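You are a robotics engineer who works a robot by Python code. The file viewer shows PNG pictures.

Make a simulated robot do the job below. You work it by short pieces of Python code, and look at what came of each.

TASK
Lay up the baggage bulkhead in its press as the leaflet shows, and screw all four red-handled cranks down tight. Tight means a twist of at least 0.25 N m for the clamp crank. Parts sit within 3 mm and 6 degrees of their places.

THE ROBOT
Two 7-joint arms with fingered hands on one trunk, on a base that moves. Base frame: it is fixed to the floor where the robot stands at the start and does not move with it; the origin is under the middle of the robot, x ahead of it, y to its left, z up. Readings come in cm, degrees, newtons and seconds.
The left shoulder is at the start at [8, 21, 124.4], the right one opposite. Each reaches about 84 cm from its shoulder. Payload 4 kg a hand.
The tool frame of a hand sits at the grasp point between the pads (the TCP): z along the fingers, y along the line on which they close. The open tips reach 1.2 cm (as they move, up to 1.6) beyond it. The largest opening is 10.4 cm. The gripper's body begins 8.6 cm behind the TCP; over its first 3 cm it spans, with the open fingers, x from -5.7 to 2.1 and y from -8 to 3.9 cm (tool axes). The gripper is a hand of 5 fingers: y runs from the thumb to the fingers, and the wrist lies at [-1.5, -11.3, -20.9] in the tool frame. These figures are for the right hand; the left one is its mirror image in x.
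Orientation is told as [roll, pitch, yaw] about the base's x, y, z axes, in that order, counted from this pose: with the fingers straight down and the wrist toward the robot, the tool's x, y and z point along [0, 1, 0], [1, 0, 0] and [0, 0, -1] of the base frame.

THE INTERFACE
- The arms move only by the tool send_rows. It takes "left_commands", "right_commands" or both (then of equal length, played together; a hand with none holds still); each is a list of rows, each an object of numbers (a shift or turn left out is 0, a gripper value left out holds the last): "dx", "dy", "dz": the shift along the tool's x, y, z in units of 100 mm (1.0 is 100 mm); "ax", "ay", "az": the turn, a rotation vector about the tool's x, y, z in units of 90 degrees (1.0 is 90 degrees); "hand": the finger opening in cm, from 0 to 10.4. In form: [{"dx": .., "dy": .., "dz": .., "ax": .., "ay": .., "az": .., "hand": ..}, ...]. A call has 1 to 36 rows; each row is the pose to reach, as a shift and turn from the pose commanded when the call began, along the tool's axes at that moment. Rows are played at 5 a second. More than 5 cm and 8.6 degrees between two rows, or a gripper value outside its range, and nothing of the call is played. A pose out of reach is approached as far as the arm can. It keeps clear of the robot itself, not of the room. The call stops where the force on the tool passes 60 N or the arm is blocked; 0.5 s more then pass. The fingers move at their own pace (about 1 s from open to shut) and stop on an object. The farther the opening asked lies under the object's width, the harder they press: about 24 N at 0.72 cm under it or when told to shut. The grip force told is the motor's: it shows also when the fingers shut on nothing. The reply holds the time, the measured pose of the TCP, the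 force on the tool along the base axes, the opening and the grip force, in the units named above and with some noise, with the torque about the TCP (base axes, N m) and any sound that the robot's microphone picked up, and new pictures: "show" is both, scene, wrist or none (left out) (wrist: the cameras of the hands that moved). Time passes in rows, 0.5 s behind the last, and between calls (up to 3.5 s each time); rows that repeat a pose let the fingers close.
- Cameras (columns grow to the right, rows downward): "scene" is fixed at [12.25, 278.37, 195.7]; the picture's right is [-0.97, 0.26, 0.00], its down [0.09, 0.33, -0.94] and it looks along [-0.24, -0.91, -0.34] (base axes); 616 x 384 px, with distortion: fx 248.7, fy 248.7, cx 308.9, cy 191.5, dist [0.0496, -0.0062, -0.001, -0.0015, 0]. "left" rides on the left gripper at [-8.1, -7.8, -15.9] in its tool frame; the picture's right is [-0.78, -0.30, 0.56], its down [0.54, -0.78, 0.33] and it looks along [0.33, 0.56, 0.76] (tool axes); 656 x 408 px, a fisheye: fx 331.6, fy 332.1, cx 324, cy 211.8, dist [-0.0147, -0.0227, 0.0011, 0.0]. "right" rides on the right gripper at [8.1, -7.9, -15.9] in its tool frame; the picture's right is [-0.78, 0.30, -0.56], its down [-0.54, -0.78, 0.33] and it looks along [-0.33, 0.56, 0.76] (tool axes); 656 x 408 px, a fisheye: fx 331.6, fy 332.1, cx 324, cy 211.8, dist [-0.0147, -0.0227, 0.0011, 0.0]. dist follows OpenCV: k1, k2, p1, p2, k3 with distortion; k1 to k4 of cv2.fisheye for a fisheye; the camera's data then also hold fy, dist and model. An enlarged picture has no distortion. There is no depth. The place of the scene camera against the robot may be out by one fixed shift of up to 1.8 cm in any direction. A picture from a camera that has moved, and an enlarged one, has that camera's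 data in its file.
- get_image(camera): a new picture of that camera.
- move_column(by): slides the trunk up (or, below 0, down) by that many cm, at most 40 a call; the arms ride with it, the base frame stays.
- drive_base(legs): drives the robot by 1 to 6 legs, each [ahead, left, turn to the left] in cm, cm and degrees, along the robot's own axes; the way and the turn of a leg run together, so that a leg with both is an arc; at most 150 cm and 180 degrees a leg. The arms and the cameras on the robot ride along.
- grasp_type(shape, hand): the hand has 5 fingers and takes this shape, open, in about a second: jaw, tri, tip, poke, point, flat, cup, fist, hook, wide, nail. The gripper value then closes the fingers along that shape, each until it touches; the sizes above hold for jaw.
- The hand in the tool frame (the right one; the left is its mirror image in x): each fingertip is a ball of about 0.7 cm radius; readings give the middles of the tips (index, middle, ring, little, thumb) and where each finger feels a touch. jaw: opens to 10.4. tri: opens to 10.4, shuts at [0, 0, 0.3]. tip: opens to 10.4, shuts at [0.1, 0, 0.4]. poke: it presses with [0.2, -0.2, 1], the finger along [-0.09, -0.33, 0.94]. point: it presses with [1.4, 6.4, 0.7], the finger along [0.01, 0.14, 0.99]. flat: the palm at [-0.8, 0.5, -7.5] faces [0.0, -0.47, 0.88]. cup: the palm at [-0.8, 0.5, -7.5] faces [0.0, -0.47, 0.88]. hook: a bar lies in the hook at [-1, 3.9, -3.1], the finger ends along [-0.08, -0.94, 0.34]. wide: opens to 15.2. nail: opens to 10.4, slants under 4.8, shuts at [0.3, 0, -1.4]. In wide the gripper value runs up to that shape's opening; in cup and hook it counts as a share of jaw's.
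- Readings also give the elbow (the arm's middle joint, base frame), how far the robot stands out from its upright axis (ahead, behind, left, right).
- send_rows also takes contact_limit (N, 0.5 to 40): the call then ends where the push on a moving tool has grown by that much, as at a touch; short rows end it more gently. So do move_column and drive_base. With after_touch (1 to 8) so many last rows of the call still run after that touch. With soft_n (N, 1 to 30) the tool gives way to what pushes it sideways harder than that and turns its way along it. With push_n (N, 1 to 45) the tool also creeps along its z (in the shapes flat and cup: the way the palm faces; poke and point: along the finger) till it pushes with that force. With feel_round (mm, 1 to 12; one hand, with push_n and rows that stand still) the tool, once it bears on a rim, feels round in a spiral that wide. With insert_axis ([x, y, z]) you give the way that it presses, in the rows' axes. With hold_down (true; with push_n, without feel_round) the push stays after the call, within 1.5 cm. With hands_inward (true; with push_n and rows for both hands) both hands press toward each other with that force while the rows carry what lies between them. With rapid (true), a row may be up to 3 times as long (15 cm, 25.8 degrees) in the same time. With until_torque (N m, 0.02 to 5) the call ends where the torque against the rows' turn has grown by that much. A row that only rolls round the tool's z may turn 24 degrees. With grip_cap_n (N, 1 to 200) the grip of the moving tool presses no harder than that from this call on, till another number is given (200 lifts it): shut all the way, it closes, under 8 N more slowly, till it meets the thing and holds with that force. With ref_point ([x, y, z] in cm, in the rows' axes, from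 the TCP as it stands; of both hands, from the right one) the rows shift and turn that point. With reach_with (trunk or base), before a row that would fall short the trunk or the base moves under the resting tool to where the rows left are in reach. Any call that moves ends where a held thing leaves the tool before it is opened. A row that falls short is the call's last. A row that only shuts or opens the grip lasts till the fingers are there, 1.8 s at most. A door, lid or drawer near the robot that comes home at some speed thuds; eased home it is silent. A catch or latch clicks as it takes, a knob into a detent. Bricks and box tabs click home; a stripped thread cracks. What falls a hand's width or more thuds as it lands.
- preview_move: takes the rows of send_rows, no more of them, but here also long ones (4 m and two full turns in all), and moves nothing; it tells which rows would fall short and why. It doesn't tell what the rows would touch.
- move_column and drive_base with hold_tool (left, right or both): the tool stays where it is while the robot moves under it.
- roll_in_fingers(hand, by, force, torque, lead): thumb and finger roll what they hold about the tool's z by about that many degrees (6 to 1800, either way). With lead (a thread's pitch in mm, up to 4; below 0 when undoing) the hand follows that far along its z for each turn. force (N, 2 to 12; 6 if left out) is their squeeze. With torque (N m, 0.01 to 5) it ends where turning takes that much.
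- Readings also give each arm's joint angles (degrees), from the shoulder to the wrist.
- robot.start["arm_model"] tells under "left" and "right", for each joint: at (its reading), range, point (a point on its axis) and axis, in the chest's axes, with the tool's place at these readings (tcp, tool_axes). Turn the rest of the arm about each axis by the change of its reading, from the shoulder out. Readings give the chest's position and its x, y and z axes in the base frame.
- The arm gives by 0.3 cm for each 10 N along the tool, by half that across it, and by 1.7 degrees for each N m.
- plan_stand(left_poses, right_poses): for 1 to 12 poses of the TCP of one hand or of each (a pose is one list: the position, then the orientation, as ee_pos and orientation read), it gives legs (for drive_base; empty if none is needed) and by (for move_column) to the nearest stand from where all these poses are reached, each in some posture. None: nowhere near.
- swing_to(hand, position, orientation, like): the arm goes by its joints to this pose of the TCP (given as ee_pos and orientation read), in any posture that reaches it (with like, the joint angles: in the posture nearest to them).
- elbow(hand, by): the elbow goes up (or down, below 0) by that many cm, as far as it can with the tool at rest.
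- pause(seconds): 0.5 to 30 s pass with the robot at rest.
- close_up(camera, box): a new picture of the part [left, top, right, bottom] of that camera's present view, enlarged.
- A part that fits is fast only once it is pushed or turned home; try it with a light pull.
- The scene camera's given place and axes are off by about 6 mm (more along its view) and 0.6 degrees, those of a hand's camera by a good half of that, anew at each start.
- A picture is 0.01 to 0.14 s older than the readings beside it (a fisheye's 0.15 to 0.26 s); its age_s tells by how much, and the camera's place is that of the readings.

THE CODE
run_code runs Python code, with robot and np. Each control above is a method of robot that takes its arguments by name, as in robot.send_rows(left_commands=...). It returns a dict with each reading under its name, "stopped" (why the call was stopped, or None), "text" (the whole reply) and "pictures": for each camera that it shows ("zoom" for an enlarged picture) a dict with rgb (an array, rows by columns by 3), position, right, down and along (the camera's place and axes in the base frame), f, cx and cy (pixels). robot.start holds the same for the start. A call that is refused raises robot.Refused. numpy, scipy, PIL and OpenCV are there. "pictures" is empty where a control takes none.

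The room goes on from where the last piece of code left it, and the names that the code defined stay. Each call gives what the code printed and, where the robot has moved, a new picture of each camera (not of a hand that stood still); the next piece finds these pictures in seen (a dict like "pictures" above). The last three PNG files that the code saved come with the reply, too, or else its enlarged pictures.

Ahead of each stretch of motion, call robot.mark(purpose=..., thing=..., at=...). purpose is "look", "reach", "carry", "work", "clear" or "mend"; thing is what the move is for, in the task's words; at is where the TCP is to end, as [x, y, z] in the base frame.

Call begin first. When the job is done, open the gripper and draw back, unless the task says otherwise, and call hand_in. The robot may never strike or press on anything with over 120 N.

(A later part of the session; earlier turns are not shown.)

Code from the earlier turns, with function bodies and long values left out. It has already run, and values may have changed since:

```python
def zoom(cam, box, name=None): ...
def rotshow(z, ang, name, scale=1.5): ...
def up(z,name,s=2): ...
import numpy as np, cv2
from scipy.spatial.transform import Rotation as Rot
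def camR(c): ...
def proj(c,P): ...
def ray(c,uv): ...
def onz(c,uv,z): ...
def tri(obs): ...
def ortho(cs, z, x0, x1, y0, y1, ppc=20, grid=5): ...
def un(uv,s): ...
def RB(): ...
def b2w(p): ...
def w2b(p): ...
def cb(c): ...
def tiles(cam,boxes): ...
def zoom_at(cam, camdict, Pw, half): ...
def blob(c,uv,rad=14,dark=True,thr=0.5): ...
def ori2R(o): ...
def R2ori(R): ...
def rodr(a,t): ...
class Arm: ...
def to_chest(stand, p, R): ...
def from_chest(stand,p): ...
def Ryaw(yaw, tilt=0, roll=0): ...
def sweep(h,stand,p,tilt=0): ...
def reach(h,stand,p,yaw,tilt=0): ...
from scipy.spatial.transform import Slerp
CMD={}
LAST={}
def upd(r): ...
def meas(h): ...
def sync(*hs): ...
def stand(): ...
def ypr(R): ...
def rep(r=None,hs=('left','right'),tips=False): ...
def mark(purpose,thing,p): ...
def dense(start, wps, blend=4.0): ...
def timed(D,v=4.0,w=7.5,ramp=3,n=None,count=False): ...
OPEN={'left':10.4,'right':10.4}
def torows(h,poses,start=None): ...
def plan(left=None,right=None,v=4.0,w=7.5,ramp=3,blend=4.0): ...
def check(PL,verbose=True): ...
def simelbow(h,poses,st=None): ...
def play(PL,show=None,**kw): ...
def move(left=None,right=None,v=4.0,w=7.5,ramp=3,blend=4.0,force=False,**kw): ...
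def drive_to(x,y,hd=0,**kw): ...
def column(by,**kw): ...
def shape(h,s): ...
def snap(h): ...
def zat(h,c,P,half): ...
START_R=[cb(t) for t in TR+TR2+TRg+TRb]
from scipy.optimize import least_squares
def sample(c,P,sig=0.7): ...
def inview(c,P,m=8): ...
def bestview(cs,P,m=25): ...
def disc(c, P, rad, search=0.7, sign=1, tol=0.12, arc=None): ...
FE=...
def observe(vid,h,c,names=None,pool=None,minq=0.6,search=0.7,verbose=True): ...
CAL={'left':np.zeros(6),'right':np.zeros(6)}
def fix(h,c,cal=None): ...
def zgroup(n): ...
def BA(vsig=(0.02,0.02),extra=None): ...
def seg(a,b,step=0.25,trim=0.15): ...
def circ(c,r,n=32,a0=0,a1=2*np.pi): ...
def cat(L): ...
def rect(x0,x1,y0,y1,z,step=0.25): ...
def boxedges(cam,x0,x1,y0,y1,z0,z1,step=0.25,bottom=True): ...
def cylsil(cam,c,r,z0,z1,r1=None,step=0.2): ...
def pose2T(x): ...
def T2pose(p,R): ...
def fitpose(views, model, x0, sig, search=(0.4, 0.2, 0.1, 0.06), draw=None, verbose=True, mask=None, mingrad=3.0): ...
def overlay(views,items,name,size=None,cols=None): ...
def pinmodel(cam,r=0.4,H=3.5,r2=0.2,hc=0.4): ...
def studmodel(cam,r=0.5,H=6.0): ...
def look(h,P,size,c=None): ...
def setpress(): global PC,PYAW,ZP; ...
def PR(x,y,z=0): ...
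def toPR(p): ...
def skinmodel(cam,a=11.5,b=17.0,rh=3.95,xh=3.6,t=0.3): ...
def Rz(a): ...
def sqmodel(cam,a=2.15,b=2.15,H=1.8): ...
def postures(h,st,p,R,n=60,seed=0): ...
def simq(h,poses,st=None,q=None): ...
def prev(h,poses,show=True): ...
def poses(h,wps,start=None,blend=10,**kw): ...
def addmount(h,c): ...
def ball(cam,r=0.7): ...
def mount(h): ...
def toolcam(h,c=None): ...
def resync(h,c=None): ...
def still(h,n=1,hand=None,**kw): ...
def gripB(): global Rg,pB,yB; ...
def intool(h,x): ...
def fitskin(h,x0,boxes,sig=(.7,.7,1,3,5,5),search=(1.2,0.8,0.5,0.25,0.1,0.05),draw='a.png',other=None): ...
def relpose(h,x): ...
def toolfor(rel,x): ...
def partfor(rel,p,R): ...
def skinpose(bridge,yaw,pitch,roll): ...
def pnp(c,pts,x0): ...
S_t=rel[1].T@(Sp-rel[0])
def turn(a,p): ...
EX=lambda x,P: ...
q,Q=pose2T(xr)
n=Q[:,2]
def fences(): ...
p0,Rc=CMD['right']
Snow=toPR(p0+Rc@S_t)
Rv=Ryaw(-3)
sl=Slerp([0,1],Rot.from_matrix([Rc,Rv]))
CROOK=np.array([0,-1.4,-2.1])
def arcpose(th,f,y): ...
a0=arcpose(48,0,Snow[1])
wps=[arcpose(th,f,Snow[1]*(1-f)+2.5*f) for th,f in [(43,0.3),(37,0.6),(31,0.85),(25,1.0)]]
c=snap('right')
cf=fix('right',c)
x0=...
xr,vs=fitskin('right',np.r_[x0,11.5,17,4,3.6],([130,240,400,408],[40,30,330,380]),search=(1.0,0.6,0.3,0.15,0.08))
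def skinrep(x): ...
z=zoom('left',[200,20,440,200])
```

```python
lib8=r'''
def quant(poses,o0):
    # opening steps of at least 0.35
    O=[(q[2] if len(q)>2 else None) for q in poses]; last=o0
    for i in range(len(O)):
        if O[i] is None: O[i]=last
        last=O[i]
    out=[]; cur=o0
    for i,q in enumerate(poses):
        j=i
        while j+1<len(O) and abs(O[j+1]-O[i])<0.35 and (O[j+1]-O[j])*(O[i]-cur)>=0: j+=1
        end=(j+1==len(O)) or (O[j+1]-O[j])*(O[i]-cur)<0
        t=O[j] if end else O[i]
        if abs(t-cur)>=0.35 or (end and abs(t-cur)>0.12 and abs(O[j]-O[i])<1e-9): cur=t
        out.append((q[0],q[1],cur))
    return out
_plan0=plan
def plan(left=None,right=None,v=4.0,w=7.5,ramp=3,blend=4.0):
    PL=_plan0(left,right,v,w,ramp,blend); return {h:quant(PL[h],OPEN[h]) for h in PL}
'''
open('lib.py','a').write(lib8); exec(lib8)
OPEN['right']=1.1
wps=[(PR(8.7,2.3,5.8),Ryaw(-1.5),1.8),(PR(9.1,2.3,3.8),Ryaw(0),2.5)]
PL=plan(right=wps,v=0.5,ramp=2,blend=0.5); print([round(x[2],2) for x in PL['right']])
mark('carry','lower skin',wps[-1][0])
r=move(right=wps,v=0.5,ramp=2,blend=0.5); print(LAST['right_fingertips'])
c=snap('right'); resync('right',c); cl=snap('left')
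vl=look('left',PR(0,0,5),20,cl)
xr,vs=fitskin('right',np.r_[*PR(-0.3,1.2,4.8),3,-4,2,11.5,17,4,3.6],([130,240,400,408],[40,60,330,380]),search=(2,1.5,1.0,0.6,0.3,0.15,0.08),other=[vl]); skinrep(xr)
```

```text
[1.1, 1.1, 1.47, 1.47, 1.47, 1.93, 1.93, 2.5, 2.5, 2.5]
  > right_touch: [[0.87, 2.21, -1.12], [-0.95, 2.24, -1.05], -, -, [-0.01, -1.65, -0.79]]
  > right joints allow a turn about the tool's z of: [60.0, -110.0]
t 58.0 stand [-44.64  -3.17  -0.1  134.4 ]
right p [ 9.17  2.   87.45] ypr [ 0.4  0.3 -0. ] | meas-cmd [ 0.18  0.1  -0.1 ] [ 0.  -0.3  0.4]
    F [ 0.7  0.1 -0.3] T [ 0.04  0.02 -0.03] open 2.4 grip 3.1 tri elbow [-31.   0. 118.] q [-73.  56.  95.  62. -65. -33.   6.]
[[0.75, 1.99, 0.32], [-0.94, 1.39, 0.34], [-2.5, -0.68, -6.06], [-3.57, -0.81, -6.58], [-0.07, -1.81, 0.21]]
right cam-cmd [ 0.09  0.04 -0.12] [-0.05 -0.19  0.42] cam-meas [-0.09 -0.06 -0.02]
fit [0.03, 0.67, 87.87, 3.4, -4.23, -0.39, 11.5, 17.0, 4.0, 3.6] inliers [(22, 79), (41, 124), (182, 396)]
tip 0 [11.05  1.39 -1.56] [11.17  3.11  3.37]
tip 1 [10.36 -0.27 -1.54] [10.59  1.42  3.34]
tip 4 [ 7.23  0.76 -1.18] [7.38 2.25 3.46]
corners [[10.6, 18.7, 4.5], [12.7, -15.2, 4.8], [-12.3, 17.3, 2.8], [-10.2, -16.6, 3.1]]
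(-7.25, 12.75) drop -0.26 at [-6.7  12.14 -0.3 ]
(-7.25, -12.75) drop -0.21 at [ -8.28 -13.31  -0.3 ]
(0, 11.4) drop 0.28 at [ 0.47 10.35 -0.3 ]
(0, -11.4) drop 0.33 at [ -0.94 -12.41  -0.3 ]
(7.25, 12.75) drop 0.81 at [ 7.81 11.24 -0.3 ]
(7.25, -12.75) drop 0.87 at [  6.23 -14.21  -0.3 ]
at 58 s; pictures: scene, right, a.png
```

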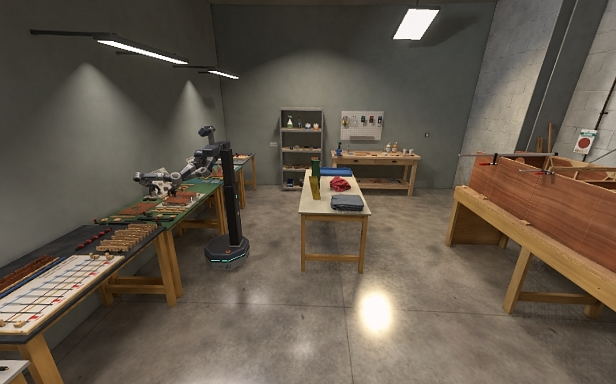

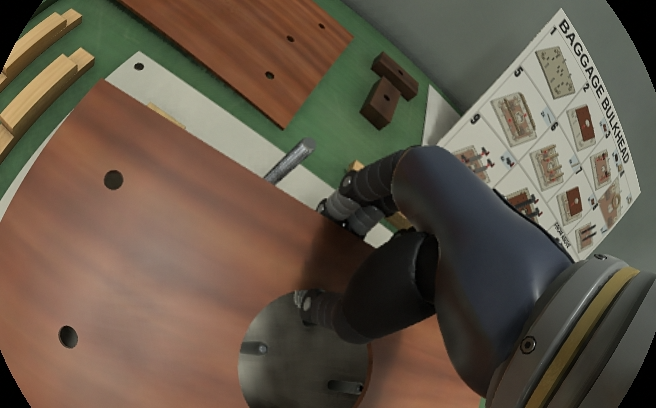

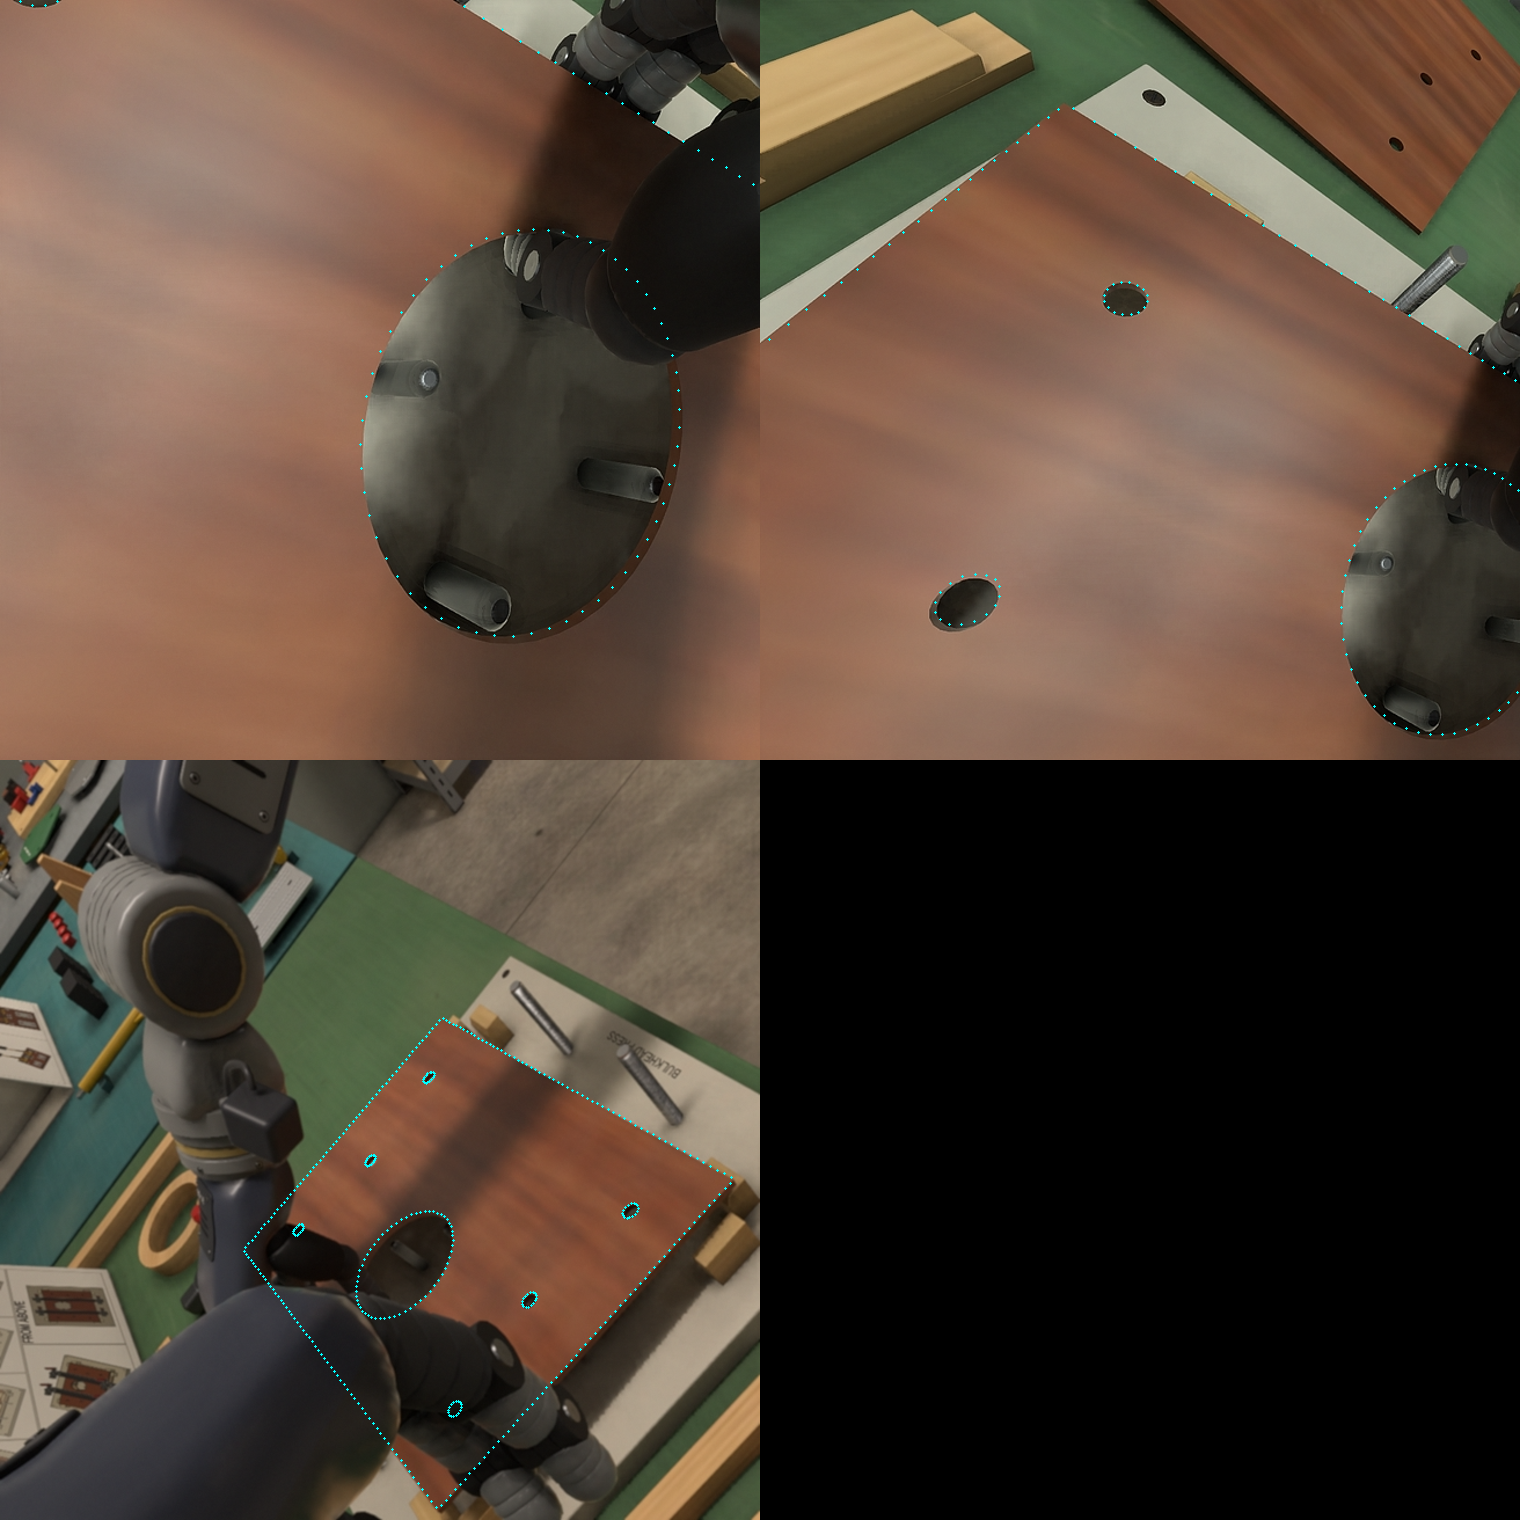

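```python
lib9=r'''
STATIC=['sNL','sFL','sNR','sFR','A_NR','A_MR','A_FR','A_NL','A_ML','A_FL','S1','S2','S3','S4','D1','D2','K1','K2','K3','K4','B1n','B1f','B2n','B2f']
VERR={}
_fix0=fix
def fix(h,c,cal=None):
    if cal is None and h in VERR and np.allclose(VERR[h][0],c['position'],atol=1e-6): cal=CAL[h]+VERR[h][1]
    return _fix0(h,c,cal)
def lock(h,names=None,verbose=True,set_cmd=True):
    c=snap(h); VERR.pop(h,None); c0=fix(h,c); obs=[]
    for n in names or STATIC:
        P,rad=FE[n]; P=np.array(P,float); d=P-c0['position']; L=np.linalg.norm(d)
        if not inview(c0,P,12) or -d[2]/L<0.3 or L>70: continue
        z=fix(h,zat(h,c,P,max(22,int(1.6*331/L)+8)))
        if not inview(z,P,10): continue
        Q,r,q=disc(z,P,rad,0.4)
        if q>=0.8 and abs(r-rad)<0.06:
            v=Q-z['position']; obs.append((n,P,camR(c0)@v/np.linalg.norm(v)))
    def f(e,det=False):
        c2=_fix0(h,c,CAL[h]+e); out=[]
        for n,P,dc in obs:
            q=camR(c2)@(P-c2['position']); L=np.linalg.norm(q); out.append((q-dc*L)/(1 if det else 0.008+L*0.0003))
        return out if det else np.concatenate(out+[e[:3]/0.05,e[3:]/0.08])
    e=least_squares(f,np.zeros(6),loss='soft_l1',f_scale=2).x if obs else np.zeros(6)
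    VERR[h]=(np.array(c['position']),e)
    if verbose: print('lock',h,{o[0]:round(float(np.linalg.norm(r)),2) for o,r in zip(obs,f(e,True))},'err',e.round(2))
    c2=_fix0(h,c,e); c2.pop('raw'); p,R=toolcam(h,c2)
    if set_cmd:
        if verbose and h in CMD: print('   actual-cmd',(p-CMD[h][0]).round(2),np.degrees(Rot.from_matrix(R@CMD[h][1].T).as_rotvec()).round(2))
        CMD[h]=(p,R)
    return c
'''
open('lib.py','a').write(lib9); exec(lib9)
c=lock('right'); cl=lock('left')
vl=look('left',PR(0,0,4),18,cl)
xr,vs=fitskin('right',xr,([130,240,400,408],[40,60,330,380]),search=(0.3,0.15,0.08),other=[vl]); skinrep(xr); print(toPR(xr[:3]))
x2=fitpose(vs[:2],skinmodel,xr,[.7,.7,1,3,5,5,0,0,0,0],search=(0.2,0.1,0.05)); print(toPR(x2[:3]))
```

```text
lock right {'sFL': 0.01, 'A_NR': 0.01, 'A_MR': 0.0, 'A_FR': 0.01, 'D1': 0.0, 'D2': 0.01} err [-0.01  0.02  0.05  0.07  0.   -0.12]
   actual-cmd [-0.05 -0.02  0.13] [ 0.   -0.02 -0.05]
lock left {'sNL': 0.02, 'A_NL': 0.04, 'S1': 0.01, 'S2': 0.01, 'K1': 0.01, 'K2': 0.01} err [ 0.08 -0.01 -0.02 -0.04 -0.19  0.1 ]
   actual-cmd [-0.18 -0.08 -0.04] [-0.03 -0.02  0.01]
fit [-0.09, 0.64, 88.1, 3.36, -4.16, -0.25, 11.5, 17.0, 4.0, 3.6] inliers [(62, 80), (113, 123), (198, 386)]
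tip 0 [11.12  1.4  -1.65] [11.13  3.09  3.5 ]
tip 1 [10.43 -0.26 -1.63] [10.54  1.4   3.48]
tip 4 [ 7.3   0.78 -1.28] [7.33 2.23 3.59]
corners [[10.5, 18.7, 4.8], [12.5, -15.3, 5.0], [-12.4, 17.3, 3.1], [-10.4, -16.7, 3.3]]
(-7.25, 12.75) drop 0.02 at [-6.58 12.17 -0.3 ]
(-7.25, -12.75) drop 0.01 at [ -8.15 -13.29  -0.3 ]
(0, 11.4) drop 0.54 at [ 0.59 10.37 -0.3 ]
(0, -11.4) drop 0.54 at [ -0.81 -12.38  -0.3 ]
(7.25, 12.75) drop 1.07 at [ 7.93 11.27 -0.3 ]
(7.25, -12.75) drop 1.07 at [  6.37 -14.18  -0.3 ]
[0.02306809 1.01091264 4.34534716]
fit [-0.09, 0.64, 88.12, 3.36, -4.0, -0.25, 11.5, 17.0, 4.0, 3.6] inliers [(63, 80), (114, 123)]
[0.02310062 1.01301225 4.36740959]
at 58 s; pictures: a.png
```

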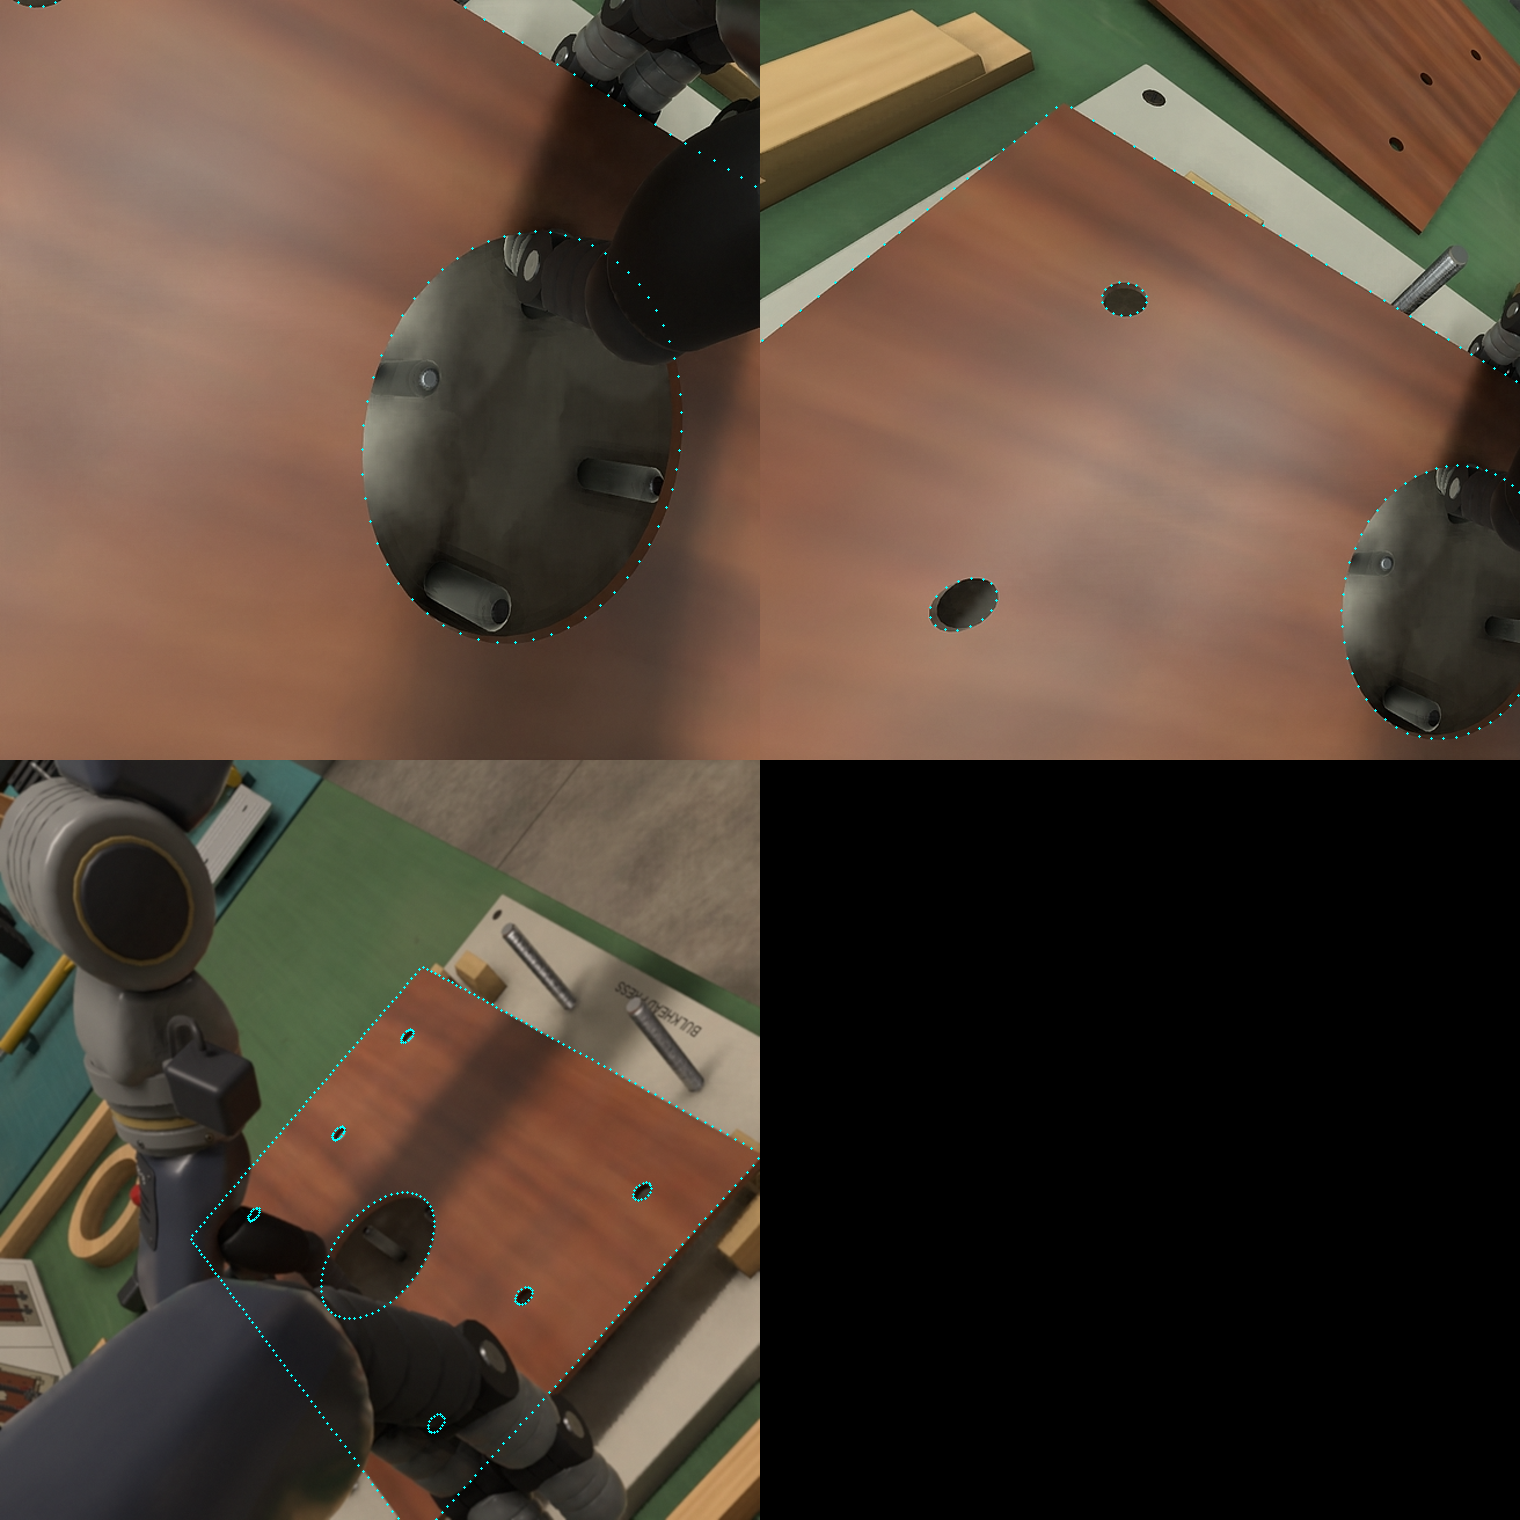

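```python
rel=relpose('right',xr); xt=xr.copy(); xt[:3]=PR(-0.03,0,toPR(xr[:3])[2]+0.25); xt[3]=PYAW
w=toolfor(rel,xt); print(w[0],ypr(w[1]))
mark('carry','lower skin',w[0])
r=move(right=[w],v=0.3,w=0.7,ramp=2); print(LAST['right_fingertips'])
c=lock('right'); vl=look('left',PR(0,0,4),18,lock('left',verbose=False))
xt[2]-=0.4; xt[4]-=2
xr,vs=fitskin('right',xt,([130,240,400,408],[40,60,330,380]),search=(1.5,1.0,0.6,0.3,0.15,0.08),other=[vl]); skinrep(xr); print(toPR(xr[:3]))
```

```text
[ 9.03357294  0.34620378 87.81388964] [-3.15  0.21 -0.05]
STOPPED: stopped in row 7 (right hand): the held thing left the tool; the commanded pose is now the measured one
  > right_touch: [-, -, -, -, [-0.03, -1.78, -0.19]]
  > right joints allow a turn about the tool's z of: [70.0, -120.0]
  > stopped in row 7 (right hand): the held thing left the tool; the commanded pose is now the measured one
t 60.1 stand [-44.64  -3.17  -0.1  134.4 ]
right p [ 9.02  0.38 87.68] ypr [-3.2  0.4 -0. ] | meas-cmd [0. 0. 0.] [0. 0. 0.]
    F [-1.6  1.7 -0.7] T [ 0.   -0.01 -0.01] open 2.45 grip 0.0 tri elbow [-31.  -0. 118.] q [-73.  56.  96.  64. -66. -34.   9.]
[[0.87, 2.04, 0.42], [-0.89, 1.94, 0.46], [-2.5, -0.69, -5.65], [-3.59, -0.77, -6.11], [0.02, -2.24, 0.47]]
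lock right {'sFL': 0.0, 'A_NR': 0.0, 'A_MR': 0.01, 'A_FR': 0.01, 'D1': 0.01, 'D2': 0.0} err [-0.02  0.    0.    0.01  0.02  0.01]
   actual-cmd [ 0.02 -0.04 -0.02] [ 0.07  0.09 -0.1 ]
fit [-0.22, -0.38, 86.9, -0.09, -10.37, -0.24, 11.5, 17.0, 4.0, 3.6] inliers [(51, 85), (113, 128), (171, 387)]
tip 0 [11.23  1.51 -1.7 ] [11.25  1.5   3.49]
tip 1 [11.02 -0.25 -1.71] [11.05 -0.25  3.45]
tip 4 [ 6.96  0.89 -1.  ] [6.93 0.89 3.42]
corners [[11.3, 17.0, 4.9], [11.3, -17.0, 5.0], [-11.4, 17.0, 0.7], [-11.3, -17.0, 0.9]]
(-7.25, 12.75) drop -2.01 at [-7.31 12.77 -0.3 ]
(-7.25, -12.75) drop -1.91 at [ -7.33 -12.73  -0.3 ]
(0, 11.4) drop -0.68 at [ 0.06 11.41 -0.3 ]
(0, -11.4) drop -0.59 at [  0.04 -11.39  -0.3 ]
(7.25, 12.75) drop 0.64 at [ 7.43 12.75 -0.3 ]
(7.25, -12.75) drop 0.74 at [  7.41 -12.75  -0.3 ]
[-0.10141316 -0.01105984  3.14840945]
at 60 s; pictures: scene, right, a.png
```

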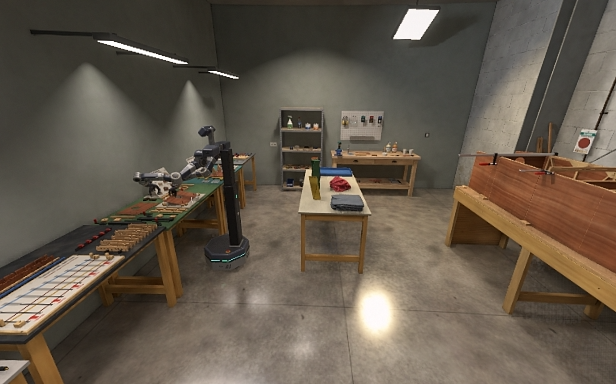

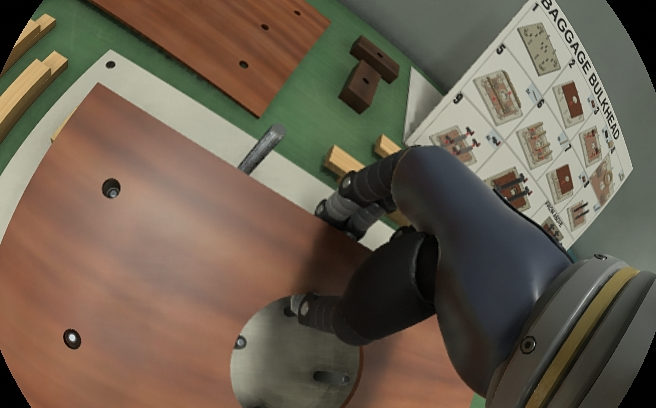

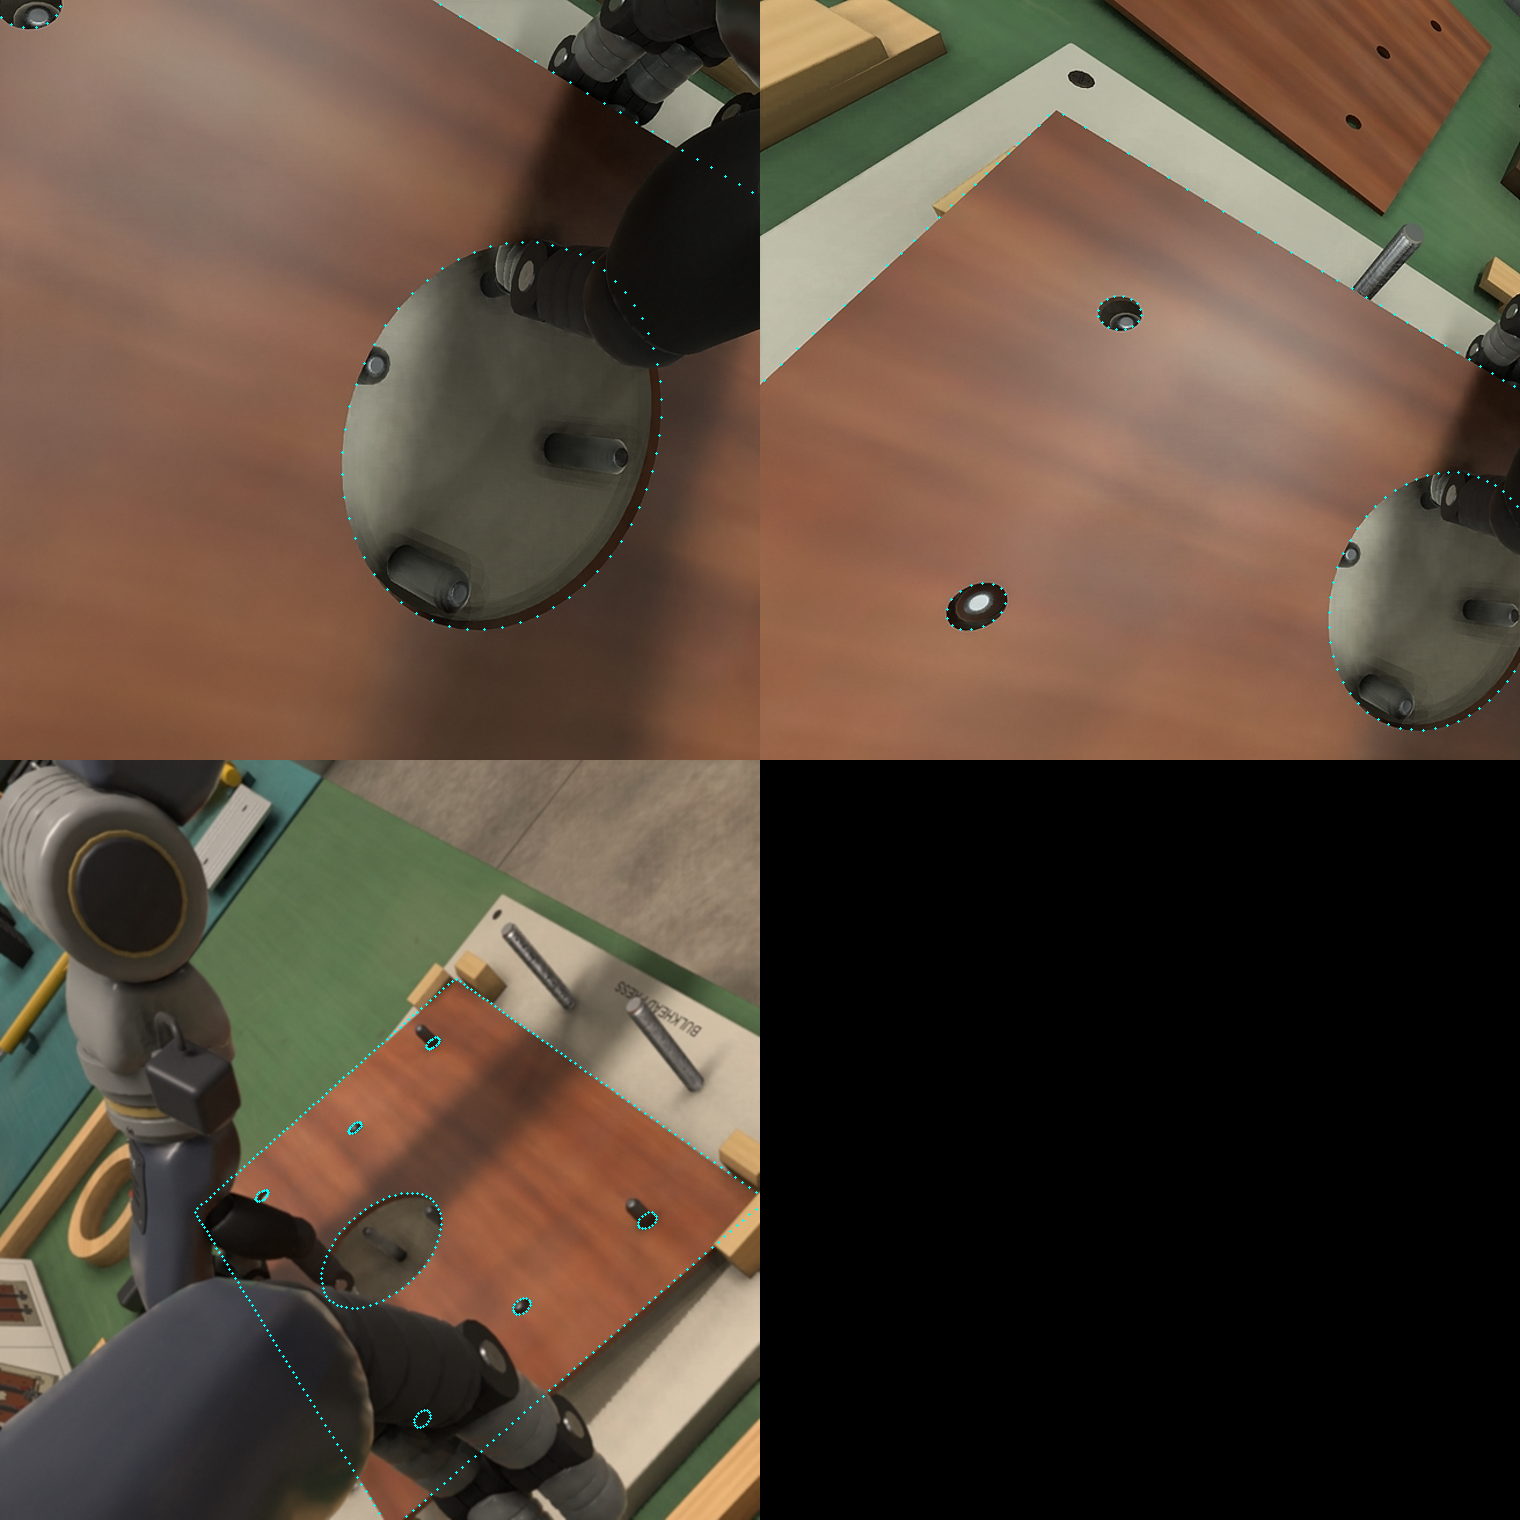

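```python
p0,Rc=CMD['right']; OPEN['right']=2.45
mark('carry','lower skin',p0+[0.1,0.5,0])
PL={'right':[(p0+np.array([0.1,0.5,0])*min(1,(i+1)/4),Rc,o) for i,o in enumerate([2.85,3.2,3.55,3.9,4.3,4.8,5.4,5.4])]}
r=play(PL); rep(r,('right',),True)
c=lock('right'); vl=look('left',PR(0,0,2),18,lock('left',verbose=False))
xt=np.r_[PR(0,0,0.3),PYAW,0,0,11.5,17,4,3.6]
xr,vs=fitskin('right',xt,([130,240,400,408],[40,60,330,380]),search=(1.0,0.6,0.3,0.15,0.08),other=[vl]); print(toPR(xr[:3]))
```

```text
> left_mean force: [-0.15, 0.06, 0.01]
  > right_mean force: [0.01, -0.16, 0.34]
  > right joints allow a turn about the tool's z of: [70.0, 0.0]
t 62.4 stand [-44.64  -3.17  -0.1  134.4 ]
right p [ 9.25  0.79 87.6 ] ypr [-3.2  0.4 -0. ] | meas-cmd [ 0.11 -0.05 -0.06] [-0.1 -0.1  0.1]
    F [-0.8 -0.6  0.3] T [-0.02 -0.01 -0.02] open 5.25 grip 0.0 tri elbow [-31.   0. 118.] q [-73.  56.  95.  63. -67. -34.  11.]
    tips [[0.89, 3.53, 0.39], [-0.92, 3.42, 0.4], [-2.5, -0.69, -5.65], [-3.59, -0.77, -6.11], [0.02, -3.49, 0.3]]
lock right {'sFL': 0.01, 'A_NR': 0.01, 'A_MR': 0.01, 'A_FR': 0.01, 'D1': 0.0, 'D2': 0.01} err [-0.01  0.02  0.05  0.09 -0.08 -0.07]
   actual-cmd [ 0.03 -0.11  0.02] [0.   0.05 0.08]
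fit [-0.28, -1.72, 83.28, 0.4, 0.84, -4.04, 11.5, 17.0, 4.0, 3.6] inliers [(7, 115), (7, 162), (70, 386)]
[-0.15754197 -1.35179614 -0.47303598]
at 62 s; pictures: scene, right, a.png
```

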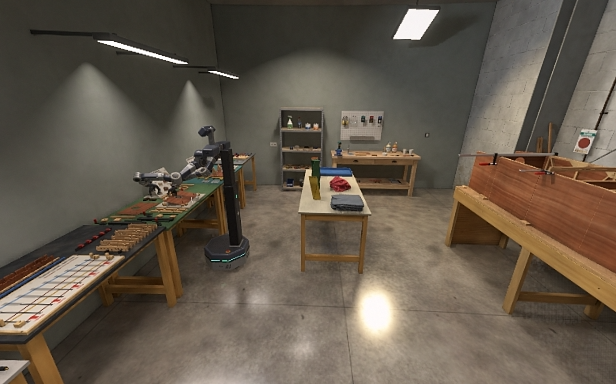

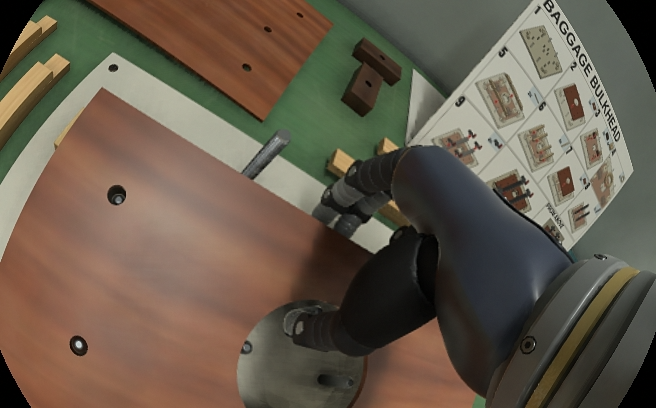

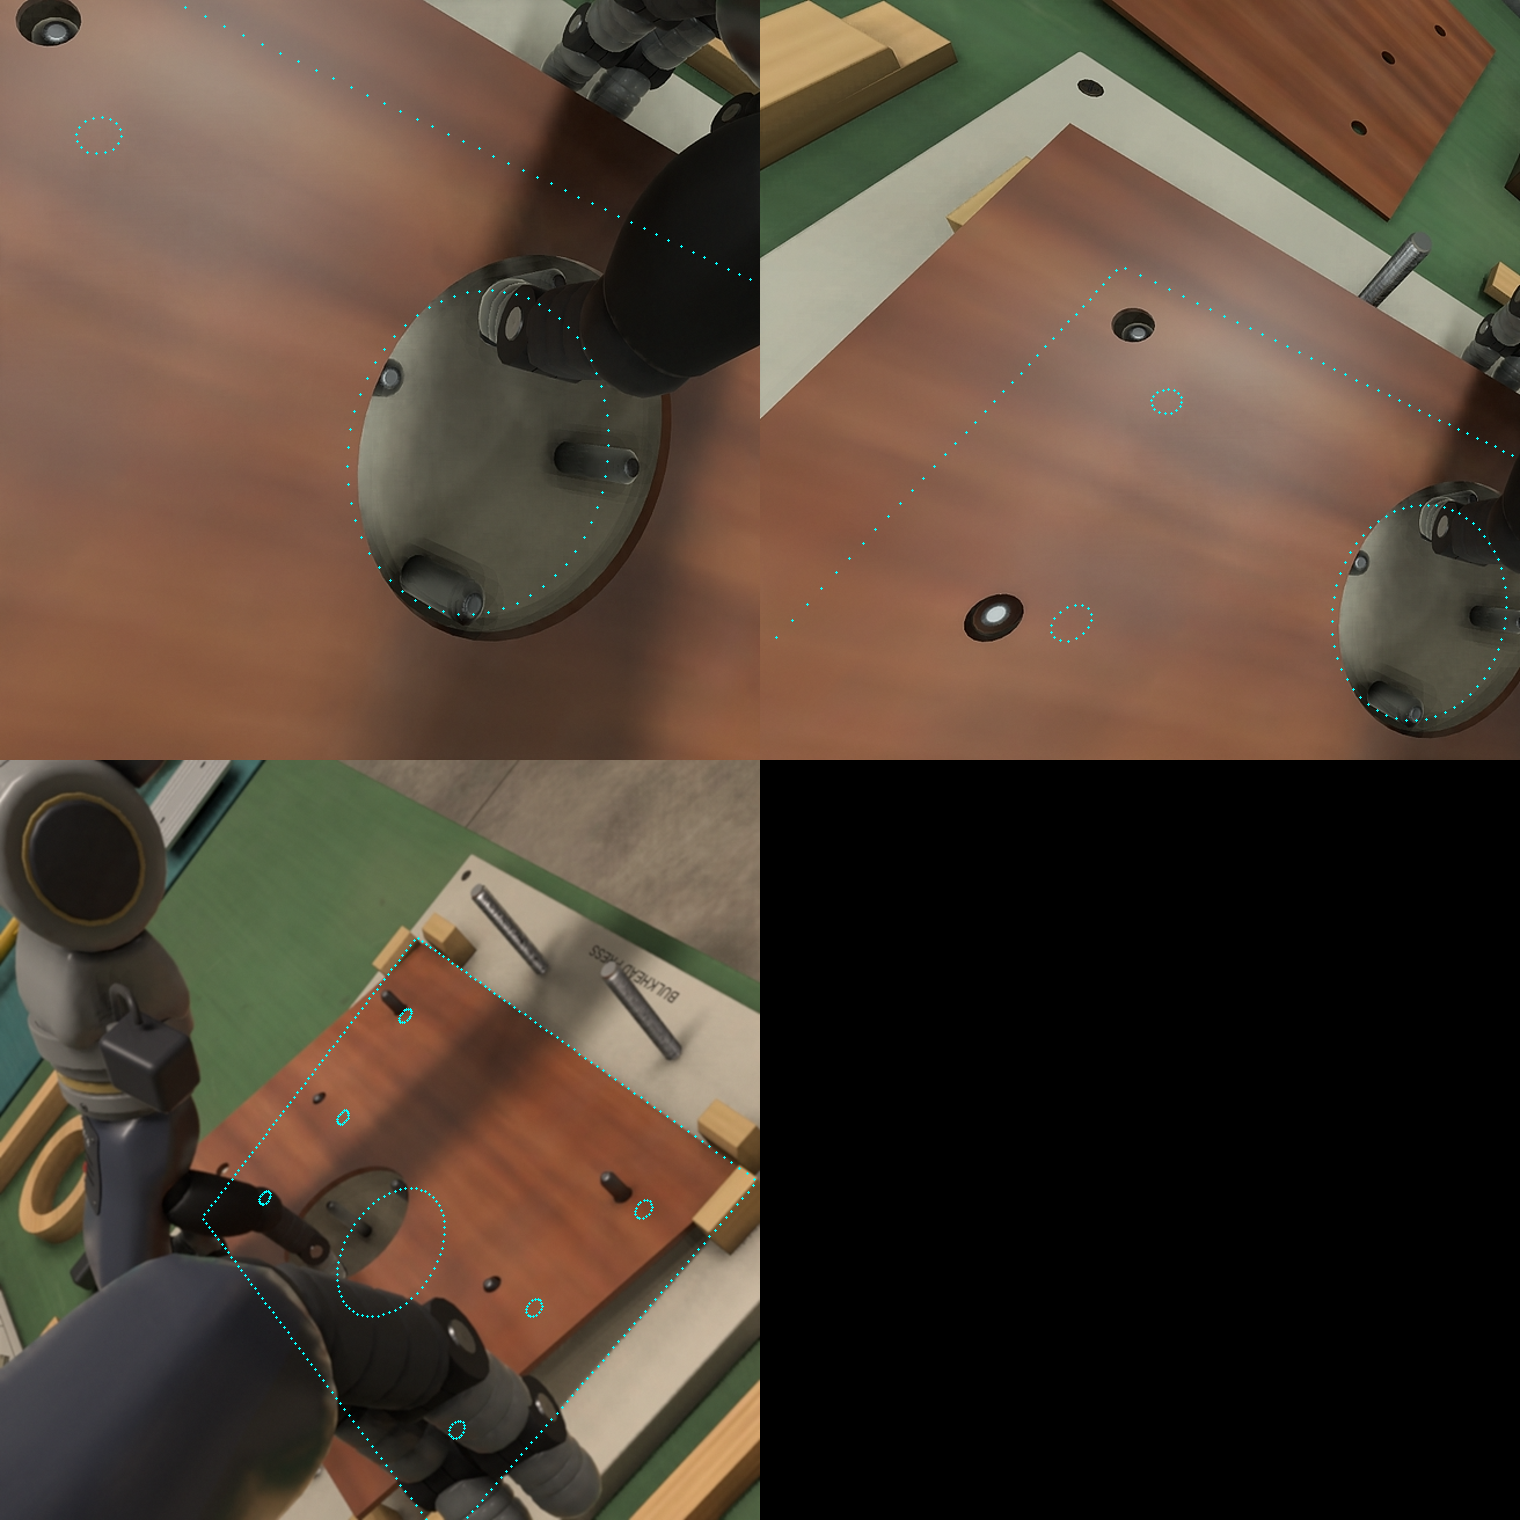

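```python
p0,Rc=CMD['right']
pa=PR(6.8,0.9,6.9); pb=PR(6.8,0.9,4.3)
mark('work','lower skin',pb)
r=move(right=[(p0+[0,0,3.0],Rc),(pa,Rc)],v=1.5,ramp=2,blend=1.0)
r=move(right=[(pb,Rc)],v=0.4,ramp=0,contact_limit=6)
c=lock('right'); vl=look('left',PR(0,0,2),18,lock('left',verbose=False))
xr,vs=fitskin('right',xt,([130,240,400,408],[40,60,330,380]),search=(0.6,0.3,0.15,0.08),other=[vl]); print(toPR(xr[:3]))
```

```text
> right joints allow a turn about the tool's z of: [80.0, -130.0]
t 63.8 stand [-44.64  -3.17  -0.1  134.4 ]
right p [ 6.8   0.67 90.55] ypr [-3.3  0.4  0. ] | meas-cmd [ 0.11  0.16 -0.1 ] [-0.1 -0.1 -0.1]
    F [-1.2  0.7  0.5] T [-0.01 -0.    0.01] open 5.25 grip 0.1 tri elbow [-34.   1. 118.] q [-80.  57.  97.  73. -63. -38.   6.]
  > right joints allow a turn about the tool's z of: [80.0, -130.0]
t 65.6 stand [-44.64  -3.17  -0.1  134.48]
right p [ 6.78  0.68 88.06] ypr [-3.3  0.3  0. ] | meas-cmd [0.1  0.17 0.01] [-0.1 -0.  -0.1]
    F [0.3 0.6 0.7] T [-0.02  0.02  0.  ] open 5.25 grip 0.1 tri elbow [-34.   0. 117.] q [-79.  55.  98.  69. -64. -35.   9.]
lock right {'sFL': 0.01, 'A_NR': 0.0, 'A_MR': 0.0, 'D1': 0.01, 'D2': 0.01} err [-0.01  0.01  0.04  0.08 -0.01 -0.2 ]
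   actual-cmd [0.04 0.1  0.18] [-0.12  0.02 -0.07]
fit [-0.09, -0.35, 84.12, -0.13, 0.03, 0.01, 11.5, 17.0, 4.0, 3.6] inliers [(86, 113), (133, 163), (176, 384)]
[0.03356158 0.02548215 0.36630062]
at 66 s; pictures: scene, right, a.png
```

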